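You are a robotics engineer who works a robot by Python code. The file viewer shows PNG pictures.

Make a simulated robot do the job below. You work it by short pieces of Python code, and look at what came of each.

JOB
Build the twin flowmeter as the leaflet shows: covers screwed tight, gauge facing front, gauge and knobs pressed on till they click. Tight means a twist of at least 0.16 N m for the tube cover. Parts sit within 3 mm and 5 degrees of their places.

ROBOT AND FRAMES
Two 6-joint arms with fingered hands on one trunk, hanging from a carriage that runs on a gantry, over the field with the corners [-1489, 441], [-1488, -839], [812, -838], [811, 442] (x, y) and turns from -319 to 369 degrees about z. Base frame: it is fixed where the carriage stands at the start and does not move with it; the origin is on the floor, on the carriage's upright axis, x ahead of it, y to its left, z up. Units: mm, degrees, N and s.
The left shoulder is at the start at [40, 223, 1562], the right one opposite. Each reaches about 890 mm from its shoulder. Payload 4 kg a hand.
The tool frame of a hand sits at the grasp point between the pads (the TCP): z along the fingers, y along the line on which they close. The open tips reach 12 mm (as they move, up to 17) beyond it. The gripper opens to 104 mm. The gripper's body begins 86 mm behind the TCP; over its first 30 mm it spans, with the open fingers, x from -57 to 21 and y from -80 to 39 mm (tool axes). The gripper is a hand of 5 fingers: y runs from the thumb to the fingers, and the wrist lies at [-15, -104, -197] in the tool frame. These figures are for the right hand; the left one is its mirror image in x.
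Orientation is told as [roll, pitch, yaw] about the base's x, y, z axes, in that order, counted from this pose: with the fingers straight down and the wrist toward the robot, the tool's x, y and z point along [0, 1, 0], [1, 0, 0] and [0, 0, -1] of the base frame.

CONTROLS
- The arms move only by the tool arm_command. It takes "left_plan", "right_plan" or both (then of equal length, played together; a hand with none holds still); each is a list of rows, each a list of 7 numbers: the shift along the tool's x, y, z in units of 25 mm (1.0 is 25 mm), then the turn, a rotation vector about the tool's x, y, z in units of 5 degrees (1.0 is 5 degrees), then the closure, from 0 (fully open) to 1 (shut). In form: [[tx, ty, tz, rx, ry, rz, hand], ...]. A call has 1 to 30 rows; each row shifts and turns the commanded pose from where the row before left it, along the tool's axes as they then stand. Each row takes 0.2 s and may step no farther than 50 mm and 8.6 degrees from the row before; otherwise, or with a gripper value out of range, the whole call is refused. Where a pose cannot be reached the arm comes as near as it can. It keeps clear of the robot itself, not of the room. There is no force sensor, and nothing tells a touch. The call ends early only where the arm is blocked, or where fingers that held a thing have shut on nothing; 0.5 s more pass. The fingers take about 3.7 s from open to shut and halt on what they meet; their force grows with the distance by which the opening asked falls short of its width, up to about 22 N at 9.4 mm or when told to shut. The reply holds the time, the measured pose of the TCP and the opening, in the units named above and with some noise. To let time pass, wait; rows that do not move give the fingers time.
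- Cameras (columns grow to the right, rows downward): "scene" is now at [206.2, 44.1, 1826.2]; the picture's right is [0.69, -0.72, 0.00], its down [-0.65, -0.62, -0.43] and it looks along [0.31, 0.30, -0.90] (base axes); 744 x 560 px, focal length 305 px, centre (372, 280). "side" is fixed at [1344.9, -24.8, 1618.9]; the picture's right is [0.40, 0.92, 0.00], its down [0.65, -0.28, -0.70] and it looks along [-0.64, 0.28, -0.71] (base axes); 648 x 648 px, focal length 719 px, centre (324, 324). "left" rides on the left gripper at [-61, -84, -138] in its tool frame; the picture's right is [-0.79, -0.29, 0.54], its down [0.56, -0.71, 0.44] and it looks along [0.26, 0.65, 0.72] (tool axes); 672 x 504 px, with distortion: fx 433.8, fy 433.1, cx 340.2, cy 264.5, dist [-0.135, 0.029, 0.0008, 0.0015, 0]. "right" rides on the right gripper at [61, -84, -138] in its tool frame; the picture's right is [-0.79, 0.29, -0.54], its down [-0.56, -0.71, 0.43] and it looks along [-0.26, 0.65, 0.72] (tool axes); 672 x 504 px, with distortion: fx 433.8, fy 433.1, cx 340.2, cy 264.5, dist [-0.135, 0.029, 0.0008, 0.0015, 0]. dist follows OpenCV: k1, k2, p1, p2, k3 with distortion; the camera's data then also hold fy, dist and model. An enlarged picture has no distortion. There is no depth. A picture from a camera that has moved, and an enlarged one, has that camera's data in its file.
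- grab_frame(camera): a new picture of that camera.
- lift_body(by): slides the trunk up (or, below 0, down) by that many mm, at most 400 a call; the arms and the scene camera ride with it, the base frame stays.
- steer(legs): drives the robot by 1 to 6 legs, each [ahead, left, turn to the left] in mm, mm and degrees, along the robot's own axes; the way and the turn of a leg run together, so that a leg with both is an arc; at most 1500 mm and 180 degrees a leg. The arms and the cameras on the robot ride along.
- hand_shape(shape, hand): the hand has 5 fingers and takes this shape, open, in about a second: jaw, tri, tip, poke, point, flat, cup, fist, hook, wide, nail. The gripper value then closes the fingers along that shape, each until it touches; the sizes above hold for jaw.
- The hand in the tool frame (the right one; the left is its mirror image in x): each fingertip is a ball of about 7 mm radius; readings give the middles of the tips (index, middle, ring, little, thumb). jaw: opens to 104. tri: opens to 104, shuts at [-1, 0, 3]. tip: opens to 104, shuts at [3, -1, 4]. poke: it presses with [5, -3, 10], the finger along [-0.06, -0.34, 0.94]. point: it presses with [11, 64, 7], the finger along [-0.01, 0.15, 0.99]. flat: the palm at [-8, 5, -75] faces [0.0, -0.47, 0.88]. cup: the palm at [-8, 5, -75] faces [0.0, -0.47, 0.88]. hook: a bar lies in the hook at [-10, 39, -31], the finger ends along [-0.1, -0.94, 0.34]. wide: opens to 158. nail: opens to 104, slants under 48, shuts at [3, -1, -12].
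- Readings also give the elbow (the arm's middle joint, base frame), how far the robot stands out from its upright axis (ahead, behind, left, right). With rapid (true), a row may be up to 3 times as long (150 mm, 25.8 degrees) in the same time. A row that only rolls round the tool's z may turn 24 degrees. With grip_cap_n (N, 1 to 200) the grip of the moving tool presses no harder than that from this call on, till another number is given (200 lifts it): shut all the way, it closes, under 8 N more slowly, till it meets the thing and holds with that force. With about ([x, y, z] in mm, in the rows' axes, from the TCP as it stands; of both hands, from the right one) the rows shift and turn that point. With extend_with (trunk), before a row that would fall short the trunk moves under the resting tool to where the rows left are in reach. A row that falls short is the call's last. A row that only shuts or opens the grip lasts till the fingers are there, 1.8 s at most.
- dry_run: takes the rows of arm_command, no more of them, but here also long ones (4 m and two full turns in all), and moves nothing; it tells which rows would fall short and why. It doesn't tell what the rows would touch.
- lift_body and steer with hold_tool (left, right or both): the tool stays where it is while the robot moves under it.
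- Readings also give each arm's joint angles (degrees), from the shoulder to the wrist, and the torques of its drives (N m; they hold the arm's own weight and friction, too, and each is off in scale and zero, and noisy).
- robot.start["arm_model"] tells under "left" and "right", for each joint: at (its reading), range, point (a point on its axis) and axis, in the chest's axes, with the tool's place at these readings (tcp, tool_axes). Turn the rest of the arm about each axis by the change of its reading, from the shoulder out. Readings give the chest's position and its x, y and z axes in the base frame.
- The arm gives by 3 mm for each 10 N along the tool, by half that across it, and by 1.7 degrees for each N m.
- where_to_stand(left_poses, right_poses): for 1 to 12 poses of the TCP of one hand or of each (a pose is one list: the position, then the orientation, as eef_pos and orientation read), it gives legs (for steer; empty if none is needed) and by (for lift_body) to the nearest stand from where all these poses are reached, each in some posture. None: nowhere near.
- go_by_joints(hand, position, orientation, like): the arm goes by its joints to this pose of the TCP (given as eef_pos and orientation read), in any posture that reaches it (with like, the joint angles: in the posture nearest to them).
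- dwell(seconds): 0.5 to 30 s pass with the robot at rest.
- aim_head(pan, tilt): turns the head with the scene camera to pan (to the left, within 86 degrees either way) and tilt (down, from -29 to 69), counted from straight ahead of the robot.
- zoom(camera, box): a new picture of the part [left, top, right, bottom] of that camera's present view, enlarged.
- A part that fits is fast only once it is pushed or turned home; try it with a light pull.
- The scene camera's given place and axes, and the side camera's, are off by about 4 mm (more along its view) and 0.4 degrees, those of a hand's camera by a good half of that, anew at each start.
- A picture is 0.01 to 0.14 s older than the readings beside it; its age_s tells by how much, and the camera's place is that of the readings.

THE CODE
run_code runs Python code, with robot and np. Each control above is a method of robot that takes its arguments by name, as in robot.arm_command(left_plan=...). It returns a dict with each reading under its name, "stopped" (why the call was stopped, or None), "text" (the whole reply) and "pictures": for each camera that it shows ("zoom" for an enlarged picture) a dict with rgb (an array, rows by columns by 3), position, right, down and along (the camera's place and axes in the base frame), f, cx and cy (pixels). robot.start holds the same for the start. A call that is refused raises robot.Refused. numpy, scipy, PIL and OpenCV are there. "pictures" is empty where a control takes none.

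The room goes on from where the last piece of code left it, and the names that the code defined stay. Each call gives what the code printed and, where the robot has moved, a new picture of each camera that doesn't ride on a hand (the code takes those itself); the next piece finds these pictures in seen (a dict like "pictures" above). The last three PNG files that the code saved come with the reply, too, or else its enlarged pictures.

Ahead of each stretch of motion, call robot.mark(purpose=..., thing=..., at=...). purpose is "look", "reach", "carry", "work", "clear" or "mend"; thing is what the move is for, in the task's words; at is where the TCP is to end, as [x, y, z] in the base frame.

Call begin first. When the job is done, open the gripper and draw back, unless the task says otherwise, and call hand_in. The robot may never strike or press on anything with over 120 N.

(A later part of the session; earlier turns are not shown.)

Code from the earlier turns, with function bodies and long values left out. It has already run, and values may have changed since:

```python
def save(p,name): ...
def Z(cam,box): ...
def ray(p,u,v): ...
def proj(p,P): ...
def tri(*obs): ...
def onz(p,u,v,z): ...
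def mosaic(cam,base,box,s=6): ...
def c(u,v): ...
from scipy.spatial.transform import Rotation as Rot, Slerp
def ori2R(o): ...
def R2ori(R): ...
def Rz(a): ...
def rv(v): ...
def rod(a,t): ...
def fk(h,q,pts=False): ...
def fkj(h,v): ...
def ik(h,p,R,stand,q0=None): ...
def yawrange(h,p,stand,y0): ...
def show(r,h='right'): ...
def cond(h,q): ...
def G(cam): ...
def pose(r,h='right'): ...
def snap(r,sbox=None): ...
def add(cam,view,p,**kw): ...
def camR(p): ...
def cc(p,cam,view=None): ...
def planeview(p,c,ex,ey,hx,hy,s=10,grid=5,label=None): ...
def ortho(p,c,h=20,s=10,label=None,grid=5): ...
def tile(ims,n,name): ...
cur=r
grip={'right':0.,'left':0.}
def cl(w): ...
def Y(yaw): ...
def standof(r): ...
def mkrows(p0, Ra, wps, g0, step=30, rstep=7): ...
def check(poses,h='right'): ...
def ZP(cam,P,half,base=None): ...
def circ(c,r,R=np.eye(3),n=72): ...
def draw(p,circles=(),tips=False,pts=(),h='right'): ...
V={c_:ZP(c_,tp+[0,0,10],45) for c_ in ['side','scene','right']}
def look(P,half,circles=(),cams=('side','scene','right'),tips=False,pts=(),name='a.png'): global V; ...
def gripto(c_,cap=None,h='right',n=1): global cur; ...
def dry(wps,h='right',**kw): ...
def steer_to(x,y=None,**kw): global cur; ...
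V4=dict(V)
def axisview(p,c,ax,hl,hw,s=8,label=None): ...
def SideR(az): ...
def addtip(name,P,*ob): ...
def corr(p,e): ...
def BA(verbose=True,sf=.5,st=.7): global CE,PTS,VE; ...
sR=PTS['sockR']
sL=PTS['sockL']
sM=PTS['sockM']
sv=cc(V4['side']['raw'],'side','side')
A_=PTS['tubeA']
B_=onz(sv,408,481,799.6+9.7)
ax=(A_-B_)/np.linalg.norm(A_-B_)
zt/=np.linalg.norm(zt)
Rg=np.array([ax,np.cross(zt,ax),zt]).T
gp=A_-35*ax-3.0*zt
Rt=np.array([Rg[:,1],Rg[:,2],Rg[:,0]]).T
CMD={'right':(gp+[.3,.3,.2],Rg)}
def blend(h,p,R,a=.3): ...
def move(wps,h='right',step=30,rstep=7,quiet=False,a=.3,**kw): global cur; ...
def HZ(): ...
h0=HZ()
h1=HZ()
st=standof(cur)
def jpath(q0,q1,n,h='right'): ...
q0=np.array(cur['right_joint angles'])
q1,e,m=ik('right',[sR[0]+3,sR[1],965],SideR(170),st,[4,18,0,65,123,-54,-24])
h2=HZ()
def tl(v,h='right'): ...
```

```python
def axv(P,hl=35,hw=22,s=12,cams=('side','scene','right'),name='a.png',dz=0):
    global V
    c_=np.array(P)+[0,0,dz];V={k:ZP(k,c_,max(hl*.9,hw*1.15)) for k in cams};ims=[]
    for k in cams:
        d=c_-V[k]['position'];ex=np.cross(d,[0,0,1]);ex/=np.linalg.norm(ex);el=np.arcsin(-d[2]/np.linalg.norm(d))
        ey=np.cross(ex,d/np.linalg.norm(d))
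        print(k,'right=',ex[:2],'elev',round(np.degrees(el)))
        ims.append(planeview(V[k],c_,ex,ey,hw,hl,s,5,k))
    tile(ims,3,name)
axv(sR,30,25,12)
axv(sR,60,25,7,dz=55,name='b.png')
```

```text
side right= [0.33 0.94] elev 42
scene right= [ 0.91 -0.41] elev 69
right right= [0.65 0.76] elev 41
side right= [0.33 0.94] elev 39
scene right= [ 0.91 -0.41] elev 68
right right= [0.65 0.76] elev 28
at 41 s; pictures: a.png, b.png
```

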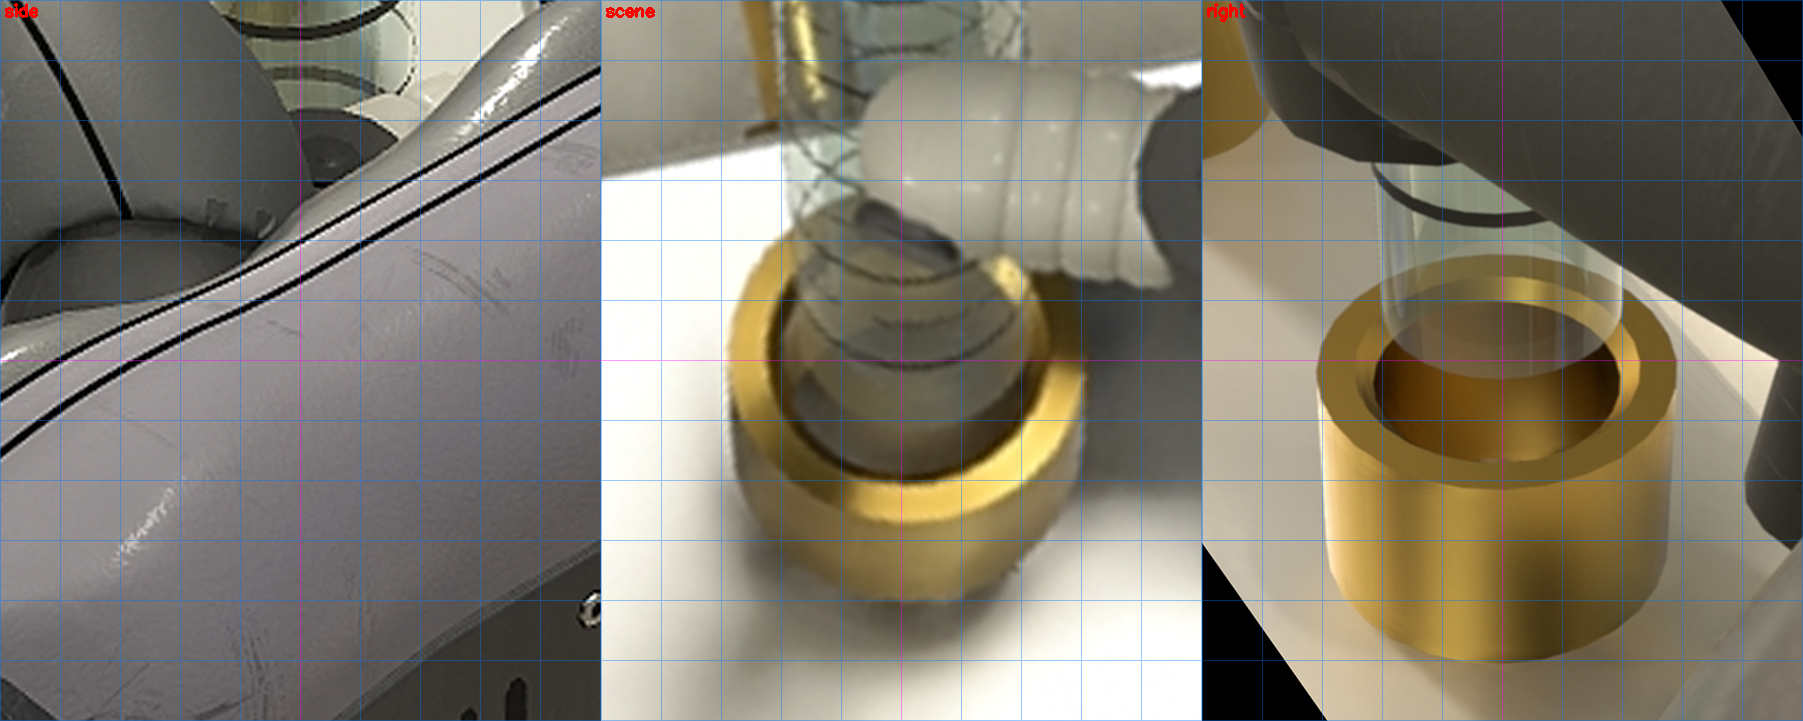

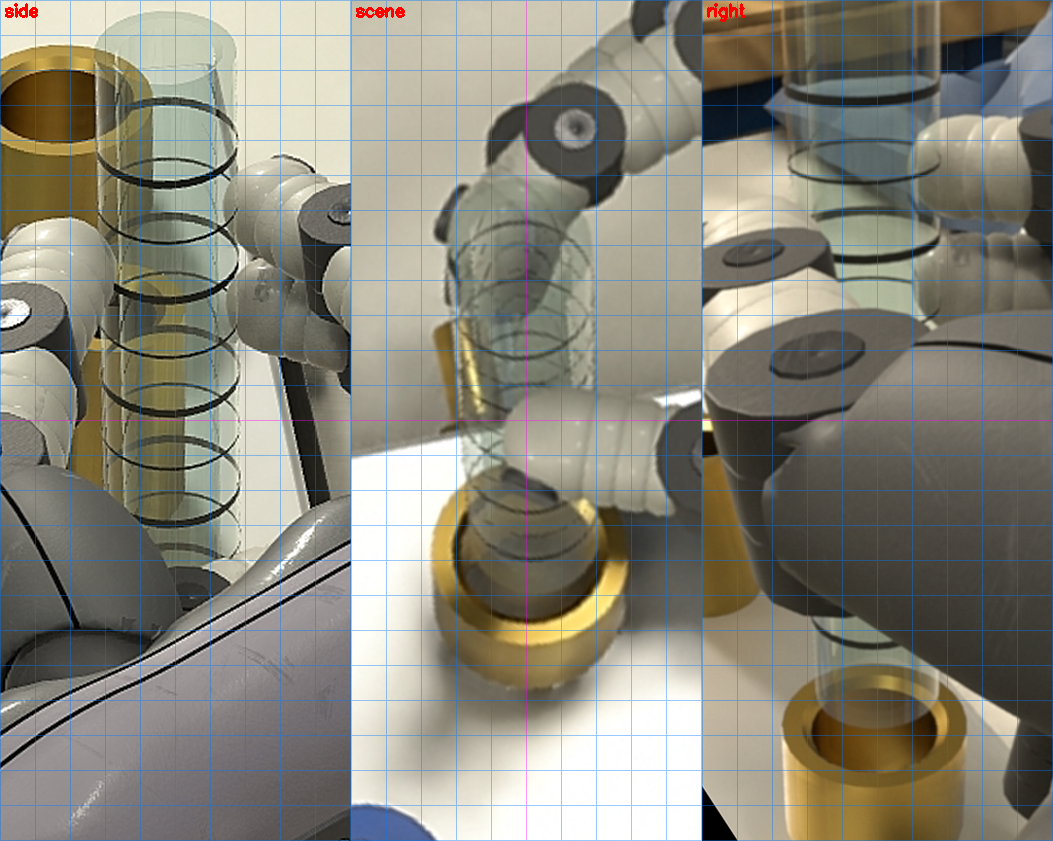

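```python
p0,Ra=CMD['right']
move([(p0+[-.4,0,-8],None,None,4),(p0+[0,.2,-27.3],None,None,5)])
h3=HZ();tile([h2['rgb'],h3['rgb']],2,'b.png')
axv(sR,60,25,7,dz=35,name='a.png')
def rng(p,stand,y0):
    ok=[];cm={}
    for sg in (1,-1):
        q=None
        for yw in range(0,250,10):
            q2,e,m=ik('right',p,Y(y0+sg*yw),stand,q)
            if e>1 or m<3 or q2[1]<-8 or cond('right',q2)<40 or (q is not None and np.abs(q2-q).max()>30):break
            q=q2;ok.append(y0+sg*yw)
    return (min(ok),max(ok)) if ok else None
T4={'tub1':([917,328,905],40),'tub1hi':([900,300,1000],50),'sL':([395,291,945],160),'sLhi':([395,291,1080],160),'sR':([542,259,950],110),'sRhi':([542,259,1080],110),'fl1':([689,327,835],30),'cov2':([837,326,915],50),'filt':([919,293,828],40),'sM':([469,275,895],130),'stG':([420,242,875],150),'knG':([958,224,825],30)}
for stand in [(270,-150,90,1418),(270,-200,90,1418),(240,-180,90,1418),(320,-220,100,1418),(370,-240,110,1418)]:
    print(stand,{n:rng(p,stand,y0) for n,(p,y0) in T4.items()})
```

```text
t 42.5 stopped None pos [545.2, 258.7, 926.5] ori [89.7, 0.0, 80.2] w 16.9
  q [4.3, 18.4, 0.0, 65.5, 123.7, -53.9, -23.7] tau [7.0, 5.26, -2.43, 6.99, 0.97, -0.6, 0.03] chest [355.2, -231.7, 1418.6] [356.2, -232.3, 89.5]
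  tips [[7.6, 14.0, 3.6], [-10.0, 14.5, 2.6], [-26.6, -4.6, -64.1], [-43.1, -7.8, -69.7], [1.4, -16.4, 2.2]]
  err [ 0.4  -0.24  0.28] margin [40. 53.] rows 7
side right= [0.33 0.94] elev 40
scene right= [ 0.91 -0.42] elev 69
right right= [0.64 0.77] elev 26
(270, -150, 90, 1418) {'tub1': (-10, 90), 'tub1hi': (-50, 130), 'sL': None, 'sLhi': None, 'sR': (80, 190), 'sRhi': (80, 180), 'fl1': (-40, 160), 'cov2': (-40, 130), 'filt': (0, 70), 'sM': (110, 200), 'stG': (140, 200), 'knG': (-20, 60)}
(270, -200, 90, 1418) {'tub1': (10, 70), 'tub1hi': (-30, 110), 'sL': (160, 190), 'sLhi': None, 'sR': (70, 190), 'sRhi': (80, 170), 'fl1': (-10, 140), 'cov2': (-20, 110), 'filt': (40, 40), 'sM': (110, 200), 'stG': (140, 210), 'knG': (10, 50)}
(240, -180, 90, 1418) {'tub1': (10, 70), 'tub1hi': (-30, 110), 'sL': (140, 190), 'sLhi': None, 'sR': (50, 190), 'sRhi': (60, 180), 'fl1': (-20, 140), 'cov2': (-20, 110), 'filt': None, 'sM': (90, 200), 'stG': (120, 200), 'knG': (20, 40)}
(320, -220, 100, 1418) {'tub1': (-10, 100), 'tub1hi': (-50, 50), 'sL': (140, 200), 'sLhi': (150, 160), 'sR': (60, 200), 'sRhi': (70, 190), 'fl1': (-30, 160), 'cov2': (-30, 130), 'filt': (0, 70), 'sM': (100, 210), 'stG': (130, 210), 'knG': (-20, 60)}
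(370, -240, 110, 1418) {'tub1': (-30, 70), 'tub1hi': None, 'sL': (130, 210), 'sLhi': (130, 180), 'sR': (0, 210), 'sRhi': (50, 110), 'fl1': (-40, 180), 'cov2': (-50, 90), 'filt': (-20, 70), 'sM': (90, 220), 'stG': (120, 220), 'knG': (-30, 50)}
at 43 s; pictures: scene, side, b.png, a.png
```

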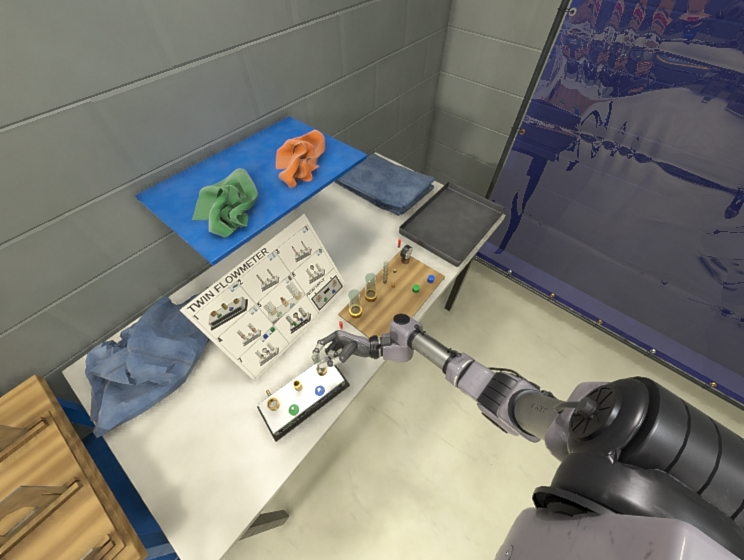

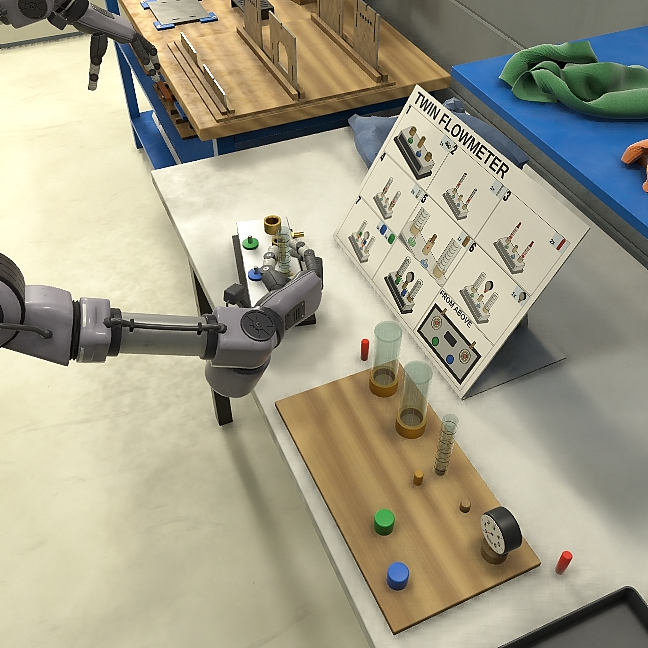

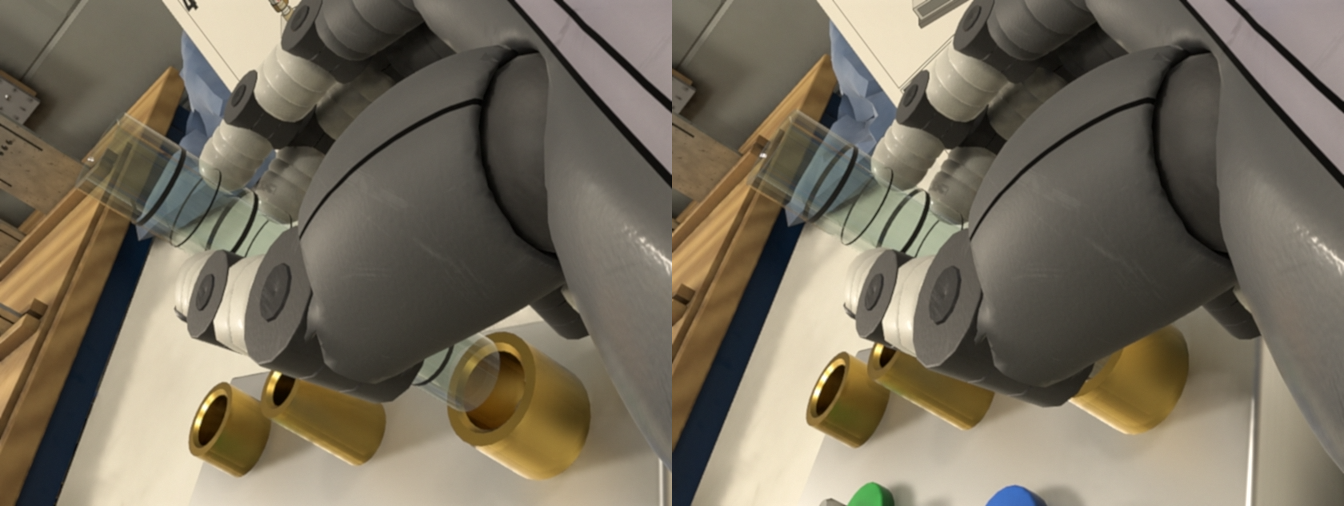

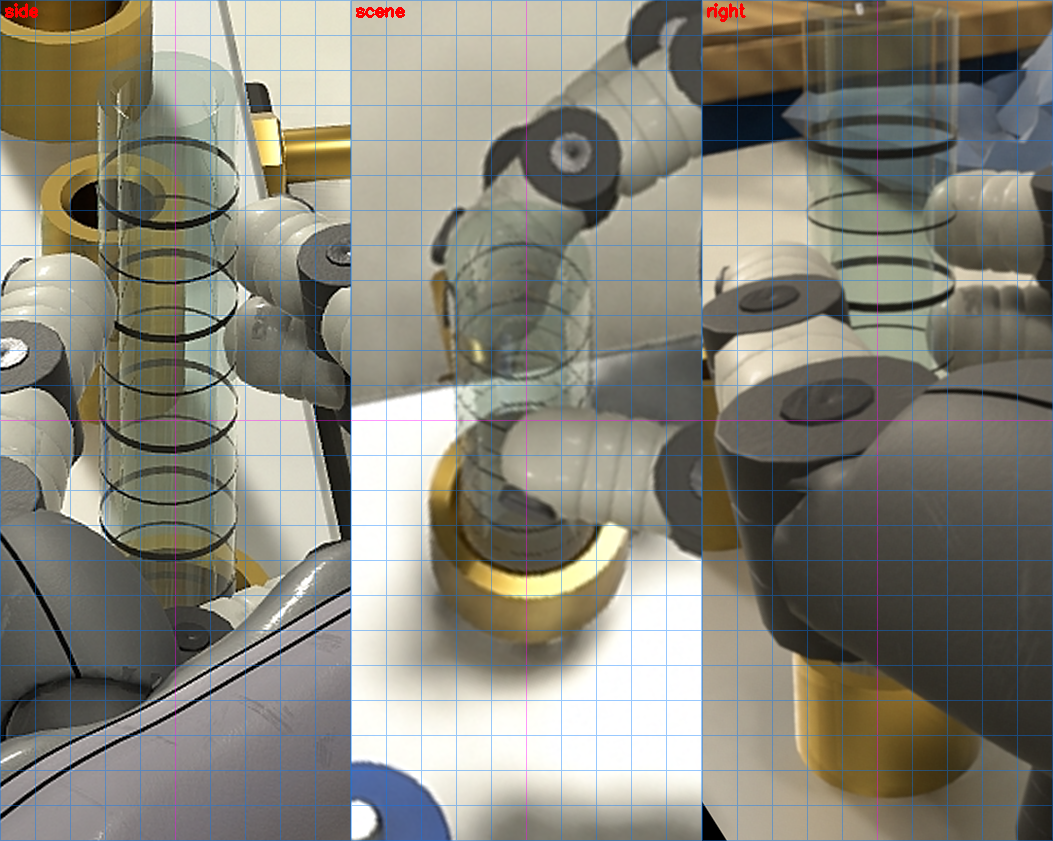

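```python
p0,Ra=CMD['right'];t1=PTS['tub1']
robot.mark(purpose='clear',thing='first flow tube',at=[585,252,935])
gripto(cl(38))
robot.mark(purpose='reach',thing='second flow tube',at=[917,328,906])
R1=Y(80)
move([(p0-30*Ra[:,2]+[0,0,4],None,None,15),([680,250,975],ori2R([58,0,80]),None,35),([860,300,985],ori2R([10,0,80]),None,35),(t1+[0,0,16]+R1[:,0]*1.2,R1,None,20)],a=.6)
look(t1,40,[(t1,9.7)],tips=True)
tR=np.array([sR[0],sR[1],960.]);look(tR-[0,0,45],65,[(tR,9.7),(sR,14.8)],cams=('side','scene'),name='b.png')
```

```text
t 44.0 stopped None pos [545.3, 258.7, 926.6] ori [89.7, 0.0, 80.2] w 38.5
  q [4.2, 18.4, 0.0, 65.6, 123.6, -53.8, -23.6] tau [6.89, 5.83, -2.65, 7.16, 0.91, -0.62, -0.04] chest [355.2, -231.7, 1418.6] [356.2, -232.3, 89.5]
  tips [[7.6, 26.0, 4.1], [-10.0, 26.5, 3.0], [-25.4, -6.8, -55.7], [-41.2, -9.8, -61.6], [-0.1, -26.9, 3.0]]
t 48.3 stopped None pos [915.4, 327.1, 936.0] ori [0.3, 0.0, 80.0] w 38.5
  q [21.4, 32.9, 0.0, 65.3, 33.5, -53.3, -4.4] tau [9.71, 11.74, -2.41, 7.07, -0.63, 0.9, 0.08] chest [355.3, -231.6, 1418.7] [356.2, -232.2, 89.5]
  tips [[7.6, 26.0, 4.1], [-10.0, 26.5, 3.0], [-25.4, -6.8, -55.7], [-41.3, -8.9, -62.3], [1.0, -26.9, 2.9]]
  err [-0.63 -1.08 -1.21] margin [37. 52.] rows 19
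at 48 s; pictures: scene, side, a.png, b.png
```

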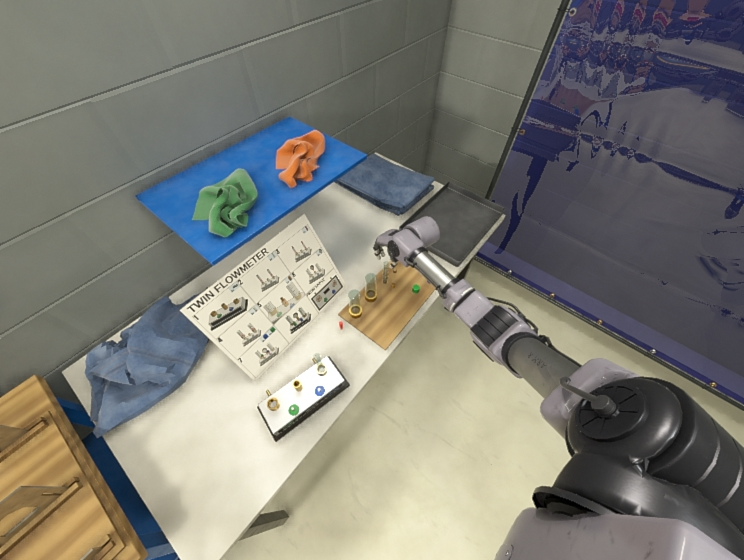

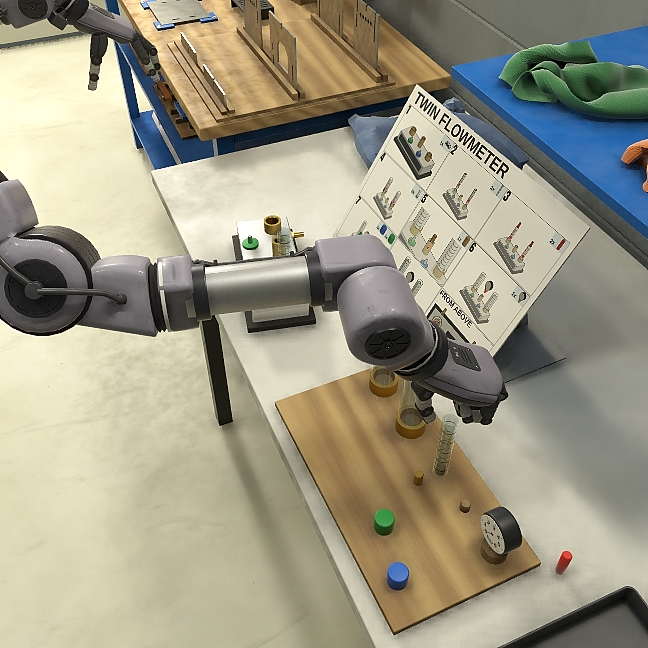

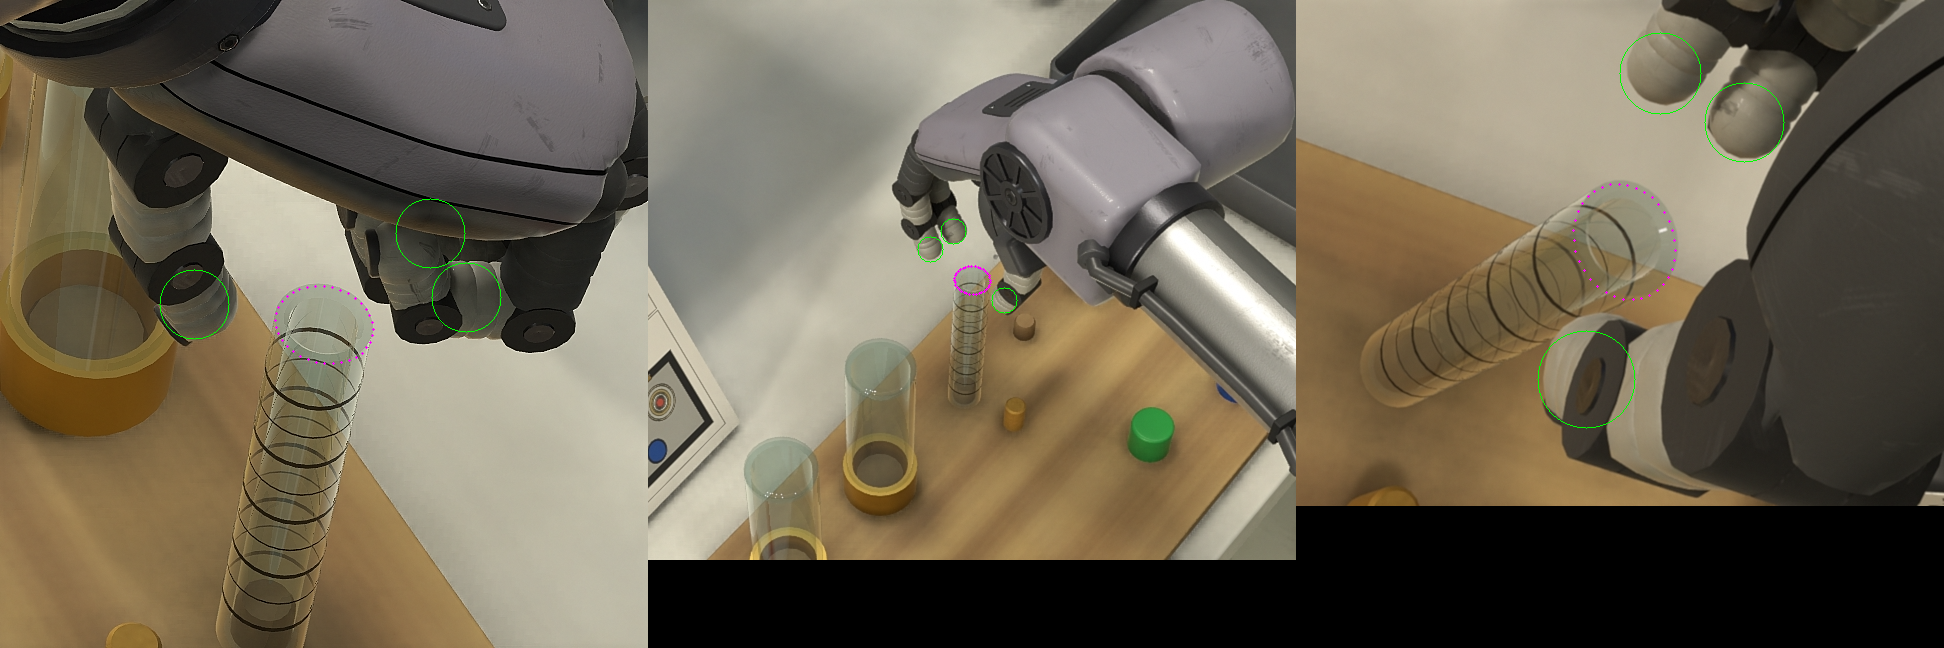

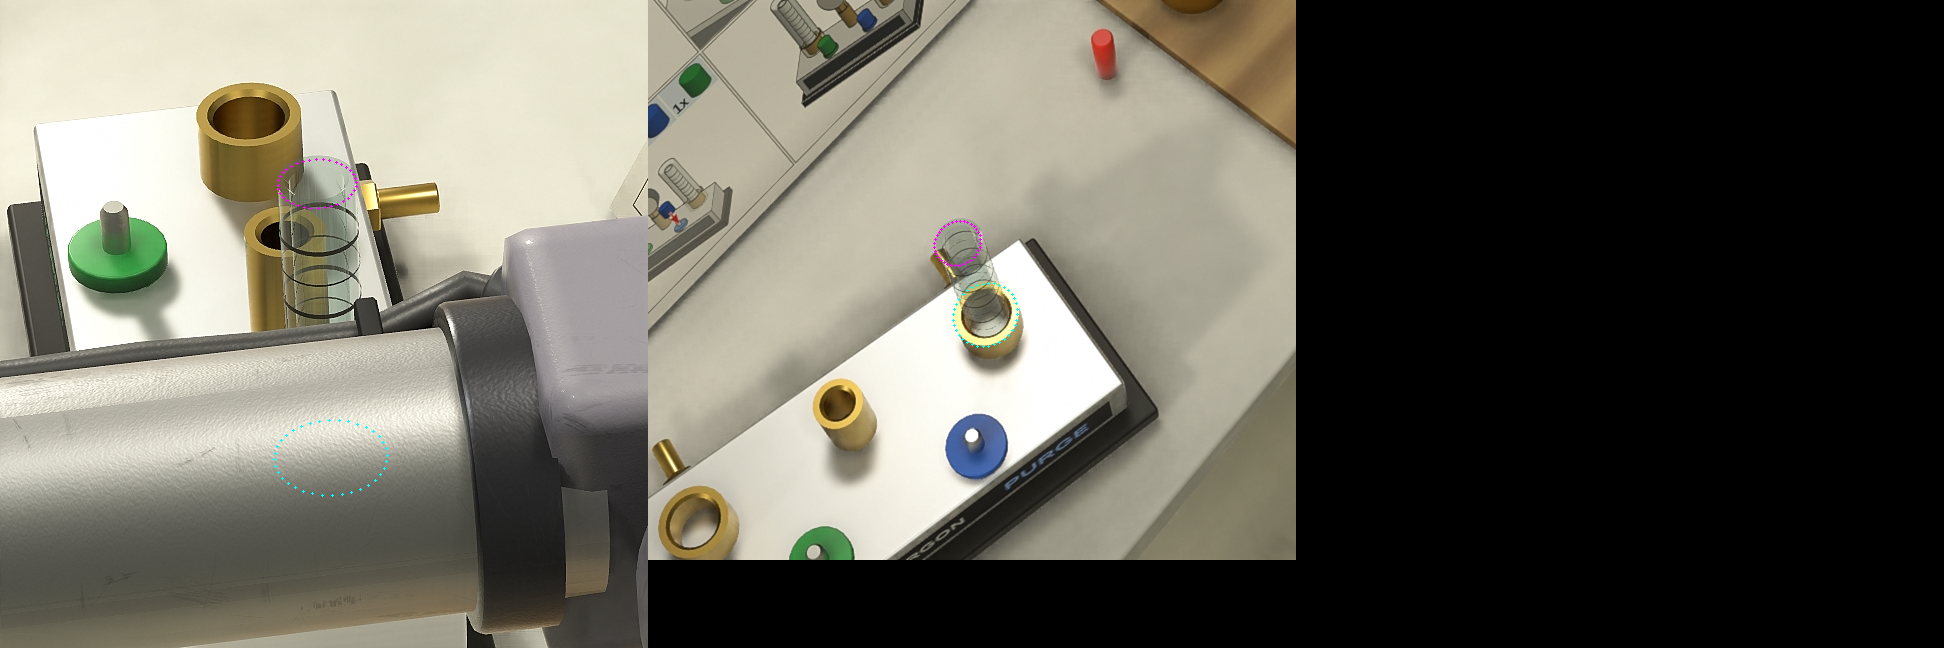

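```python
move([(t1+[0,0,-16]+R1@[1.2,-.7,0],R1,None,12)])
print('tube in tool',CMD['right'][1].T@(t1-CMD['right'][0]))
def HZ(): return Z('right',[200,270,440,450])
h0=HZ()
gripto(cl(12),4);h1=HZ()
robot.mark(purpose='carry',thing='second flow tube',at=[395,291,946])
move([(CMD['right'][0]+[0,0,7],None,None,2)]);h2=HZ()
tile([h0['rgb'][:,:660],h1['rgb'][:,:660],h2['rgb'][:,:660]],3,'b.png')
look(tl([0,0,40]),60,[(tl([-1.2,.7,-16]),9.7),(tl([-1.2,.7,95]),9.7)],tips=True)
```

```text
t 49.3 stopped None pos [917.1, 327.7, 905.2] ori [-0.3, -0.2, 80.0] w 38.5
  q [22.8, 30.6, 0.0, 58.8, 32.4, -48.5, -7.7] tau [10.6, 11.41, -2.39, 6.85, -0.68, 0.95, 0.02] chest [355.3, -231.7, 1418.6] [356.2, -232.3, 89.5]
  tips [[7.6, 26.0, 4.1], [-10.0, 26.5, 3.0], [-25.4, -6.8, -55.7], [-41.3, -8.9, -62.3], [1.0, -26.9, 2.9]]
  err [ 1.19  0.21 -0.01] margin [54. 67.] rows 3
tube in tool [ -0.88   0.59 -16.  ]
t 50.8 stopped None pos [916.9, 327.8, 905.2] ori [-0.3, -0.2, 79.9] w 13.1
  q [22.8, 30.6, 0.0, 58.8, 32.3, -48.5, -7.6] tau [11.0, 11.35, -2.29, 7.54, -0.63, 0.89, 0.06] chest [355.2, -231.6, 1418.6] [356.2, -232.3, 89.5]
  tips [[6.4, 13.7, 3.9], [-10.4, 13.1, 4.0], [-25.8, -6.9, -58.0], [-42.1, -9.9, -65.1], [0.5, -14.3, 3.3]]
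t 52.1 stopped None pos [917.3, 327.4, 913.4] ori [-0.3, -0.2, 79.9] w 13.1
  q [22.3, 31.1, 0.0, 60.6, 32.3, -49.6, -6.7] tau [10.13, 11.7, -2.45, 7.1, -0.5, 0.97, -0.07] chest [355.2, -231.7, 1418.6] [356.2, -232.3, 89.5]
  tips [[6.4, 13.7, 3.9], [-10.4, 13.1, 4.0], [-25.7, -5.1, -60.4], [-42.3, -9.3, -66.2], [-0.4, -16.0, 3.8]]
  err [ 1.03 -0.15  1.19] margin [54. 67.] rows 4
at 52 s; pictures: scene, side, b.png, a.png
```

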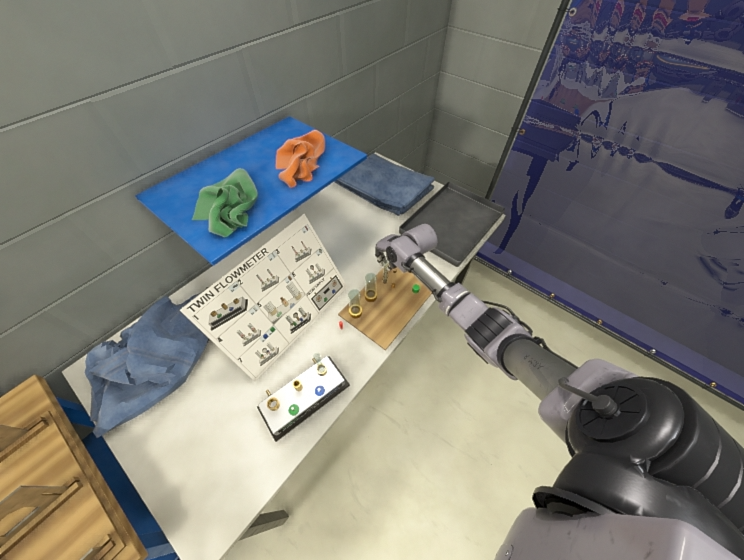

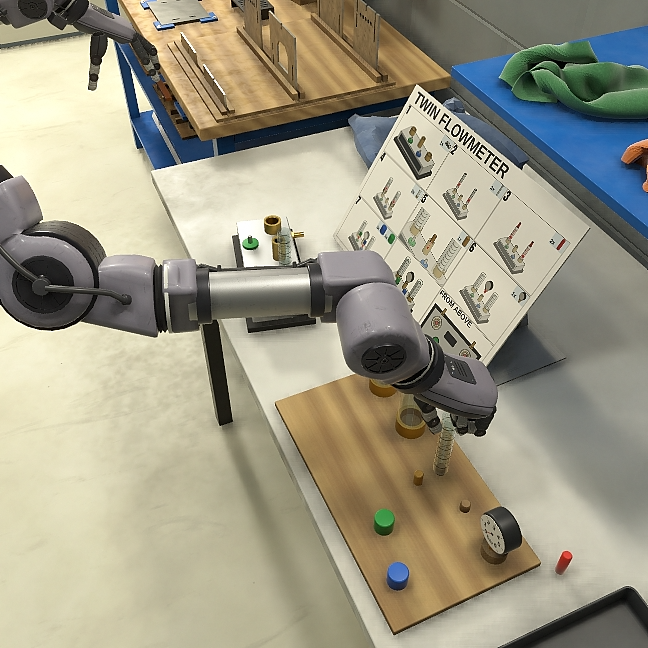

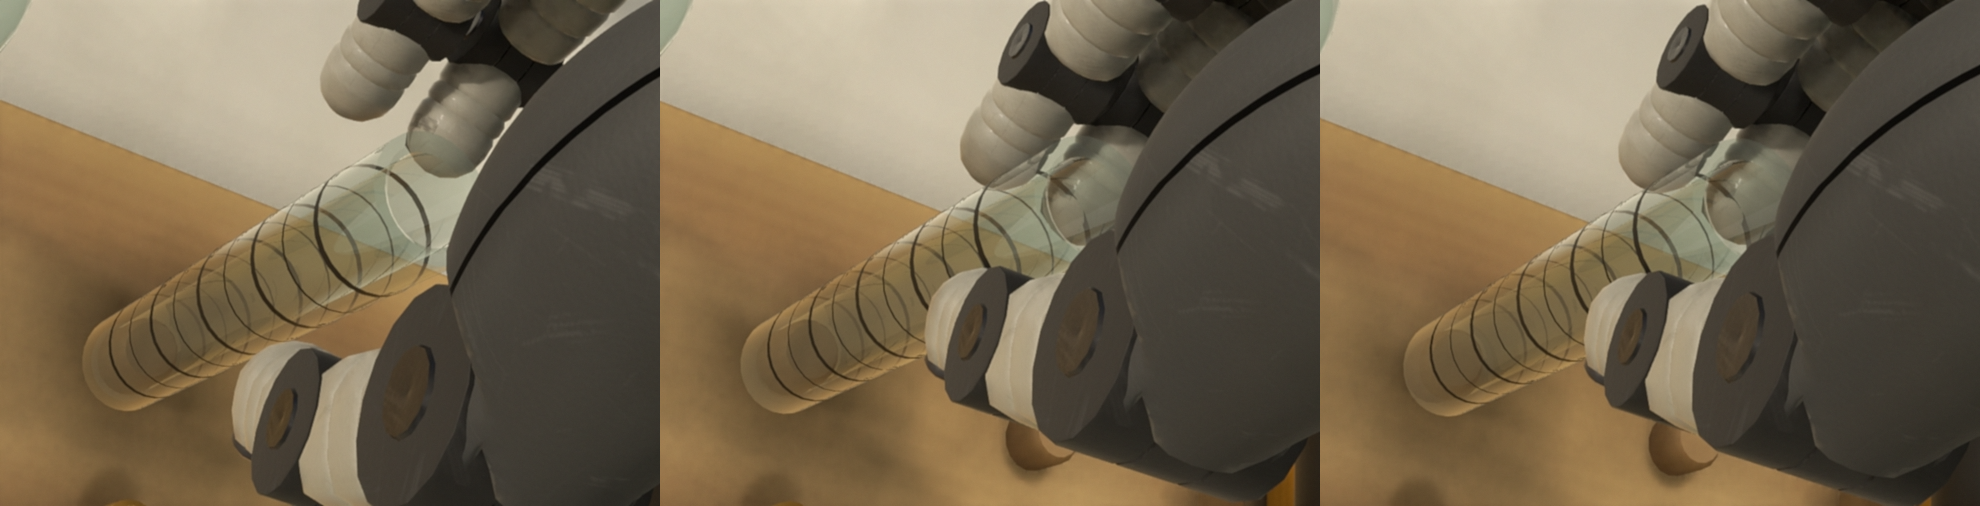

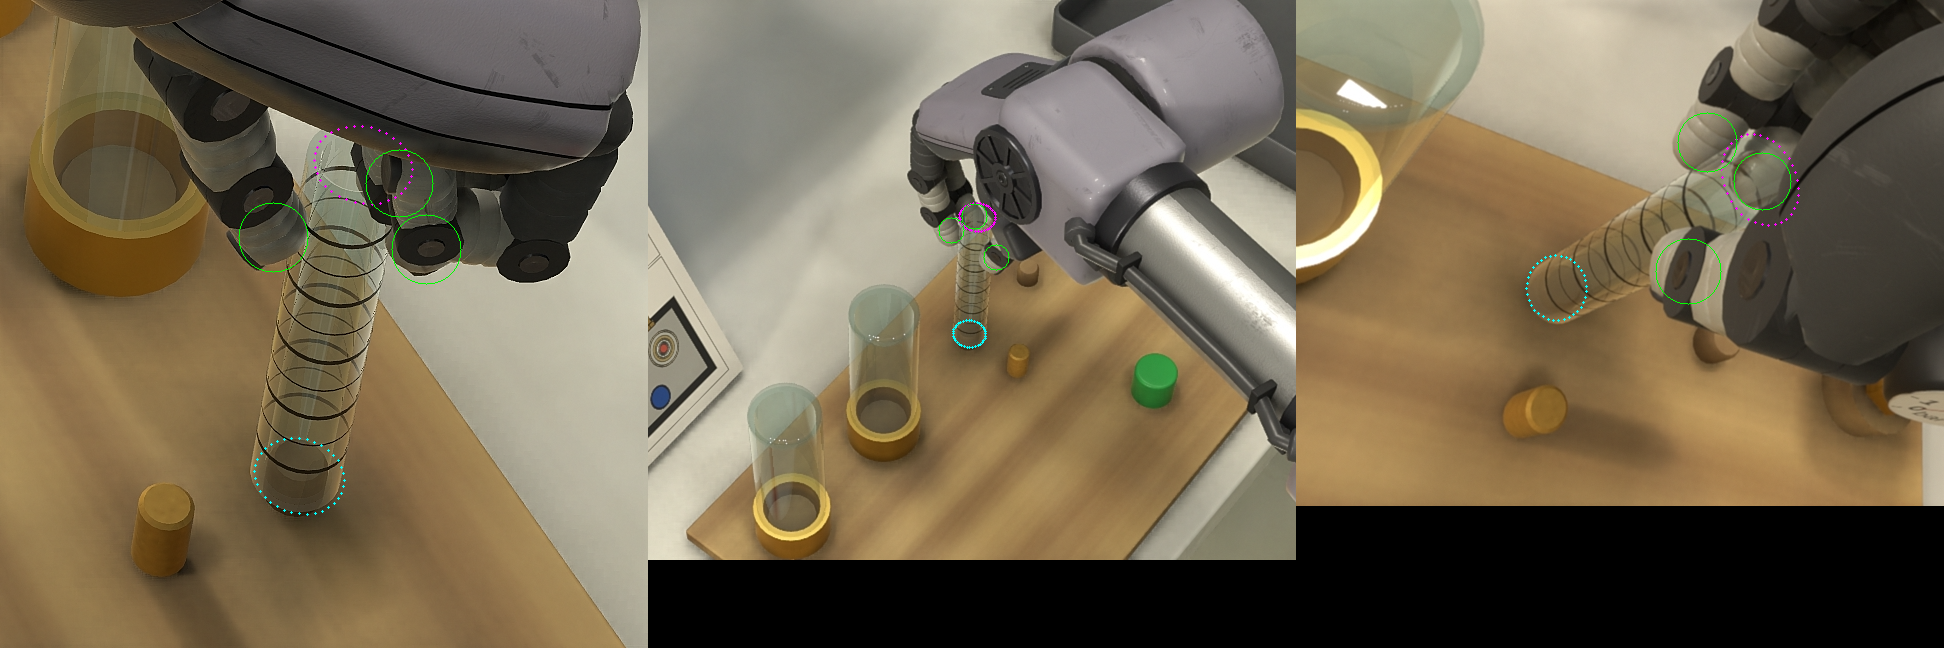

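```python
p0,Ra=CMD['right']
move([(p0+[0,0,14],None,None,7),(p0+[-3,-22,42],Y(82),None,20),(p0+[-32,-52,68],Y(86),None,28),([740,272,995],Y(98),None,38),([630,296,995],Y(107),None,38),([590,303,995],Y(110),None,21)])
h3=HZ();tile([h2['rgb'],h3['rgb']],2,'b.png')
look(tl([0,0,40]),60,[(tl([-1.2,.7,-16]),9.7),(tl([-1.2,.7,95]),9.7)],tips=True)
```

```text
t 55.6 stopped None pos [590.3, 303.3, 994.6] ori [0.1, 0.0, 109.7] w 12.6
  q [13.3, -0.6, 0.0, 103.4, 11.6, -81.6, -18.2] tau [9.89, 0.43, -3.16, 7.02, -0.5, 0.84, 0.11] chest [355.3, -231.7, 1418.6] [356.2, -232.3, 89.5]
  tips [[6.4, 13.7, 3.9], [-10.4, 13.1, 4.0], [-27.8, -5.5, -61.4], [-42.5, -9.3, -67.8], [0.1, -14.5, 3.5]]
  err [ 0.3  0.3 -0.4] margin [22. 71.] rows 15
at 56 s; pictures: scene, side, b.png, a.png
```

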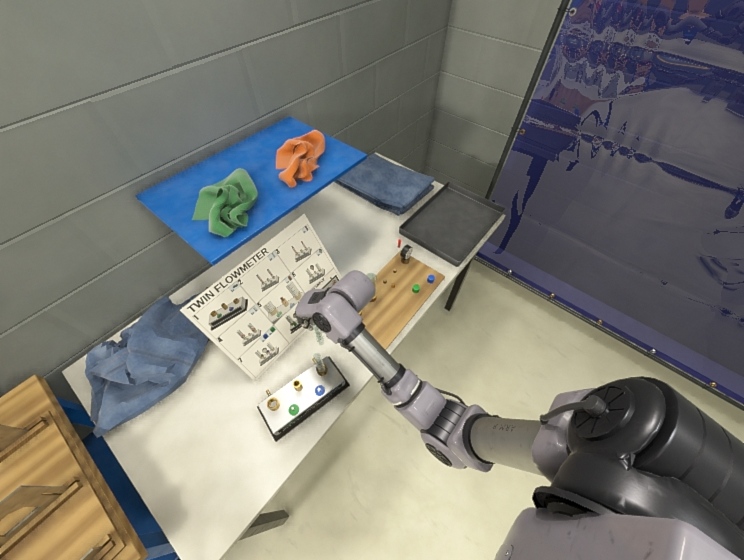

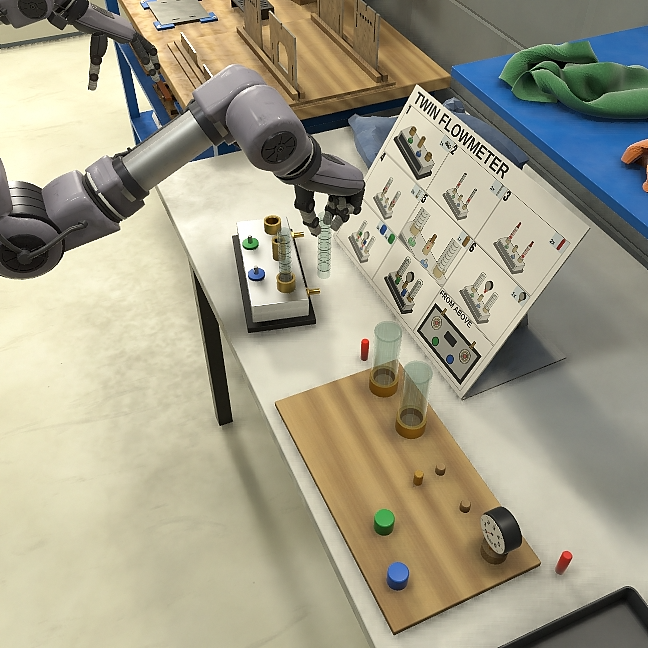

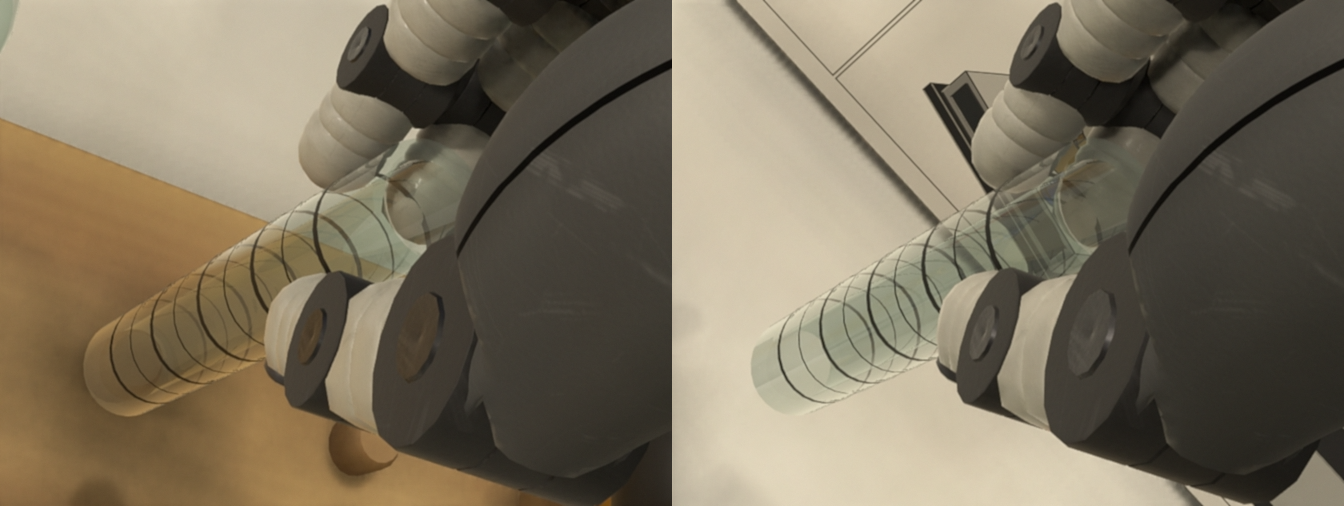

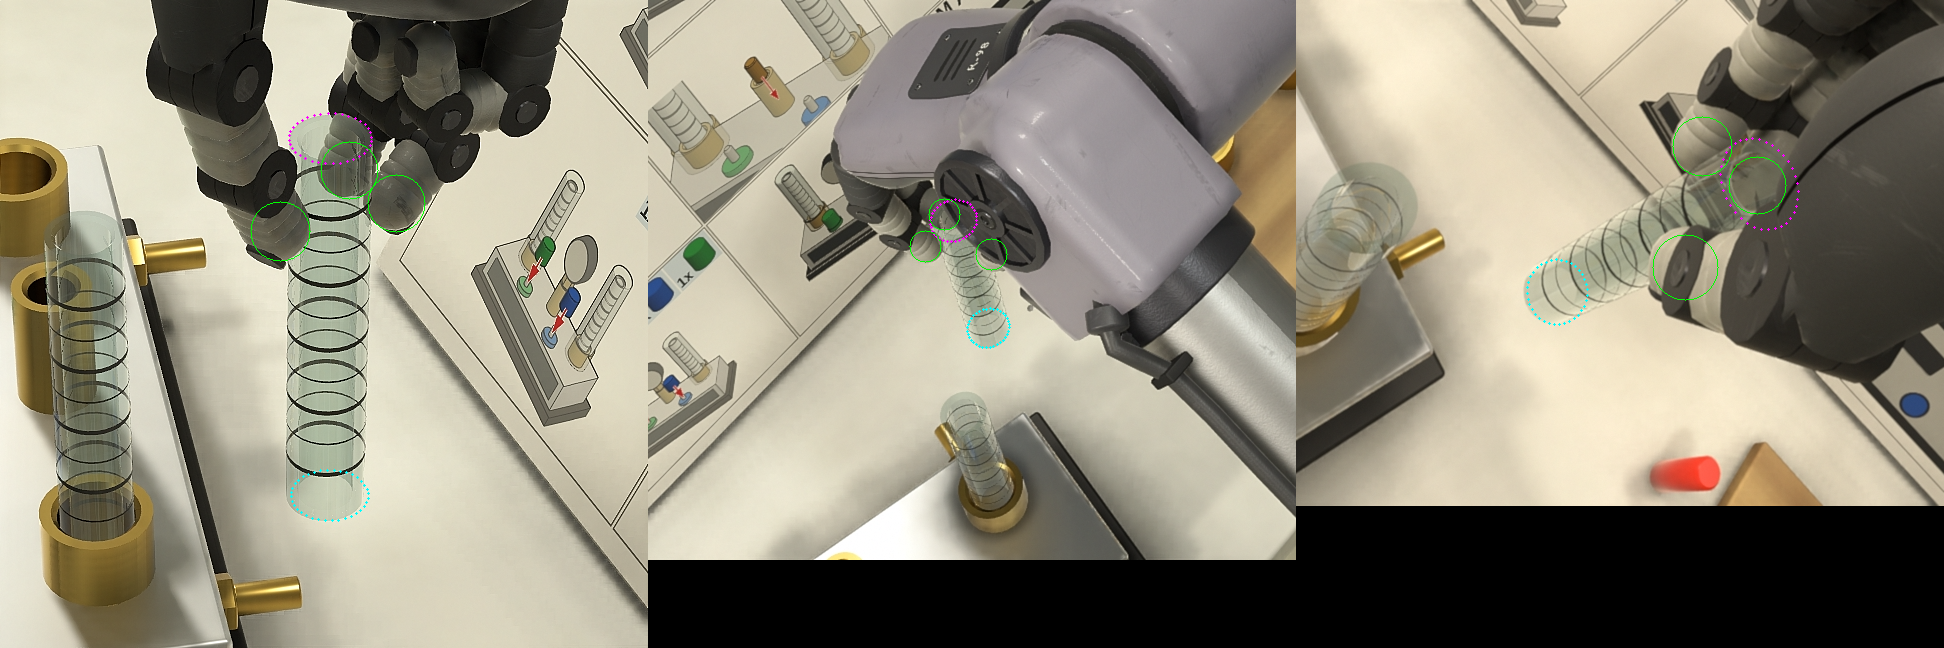

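```python
def steer_to(x,y=None,**kw):
    global cur
    s=standof(cur);d=Rz(-s[2])@np.array([x-s[0],0 if y is None else y-s[1],0])
    cur=robot.steer(legs=[[float(d[0]),float(d[1]),0]],**kw);show(cur);s2=standof(cur)
    for h in list(CMD):
        p,R=CMD[h]
        if kw.get('hold_tool') in (h,'both'): blend(h,p,R,.8);continue
        Q=Rz(s2[2]-s[2]);blend(h,Q@(p-[s[0],s[1],s[3]])+[s2[0],s2[1],s2[3]],Q@R,.5)
    assert not cur['stopped']
steer_to(355.3-178)
def tcp_for(P,off,R): return np.array(P,float)-R@np.array(off,float)
move([(tcp_for(sL+[0,0,6],[-.5,.2,95],Y(110)),Y(110),None,12)])
h4=HZ();tile([h3['rgb'],h4['rgb']],2,'b.png')
axv(sL,30,25,12)
```

```text
t 57.7 stopped None pos [410.7, 303.9, 994.4] ori [0.2, -0.1, 109.7] w 13.9
  q [13.2, -0.6, 0.0, 103.4, 11.7, -81.6, -18.1] tau [9.32, 0.63, -2.52, 8.34, -0.44, 0.91, 0.02] chest [174.4, -230.7, 1420.4] [176.5, -227.2, 89.5]
  tips [[6.4, 13.7, 3.9], [-10.4, 13.1, 4.0], [-25.6, -7.2, -59.3], [-41.8, -9.3, -65.1], [0.1, -14.5, 3.5]]
t 58.8 stopped None pos [396.0, 290.6, 970.2] ori [0.1, 0.0, 109.7] w 14.6
  q [10.0, -3.3, 0.0, 103.0, 9.2, -78.1, -19.5] tau [9.06, -0.71, -2.48, 8.12, -0.32, 0.86, -0.02] chest [174.4, -230.7, 1420.4] [176.3, -227.2, 89.5]
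  tips [[6.4, 13.7, 3.9], [-10.4, 13.1, 4.0], [-25.6, -7.2, -59.3], [-41.8, -9.3, -65.1], [0.6, -16.1, 2.7]]
  err [ 1.1  -0.45 -0.54] margin [20. 97.] rows 3
side right= [0.32 0.95] elev 37
scene right= [ 0.89 -0.46] elev 67
right right= [ 0.96 -0.29] elev 67
at 59 s; pictures: scene, side, b.png, a.png
```

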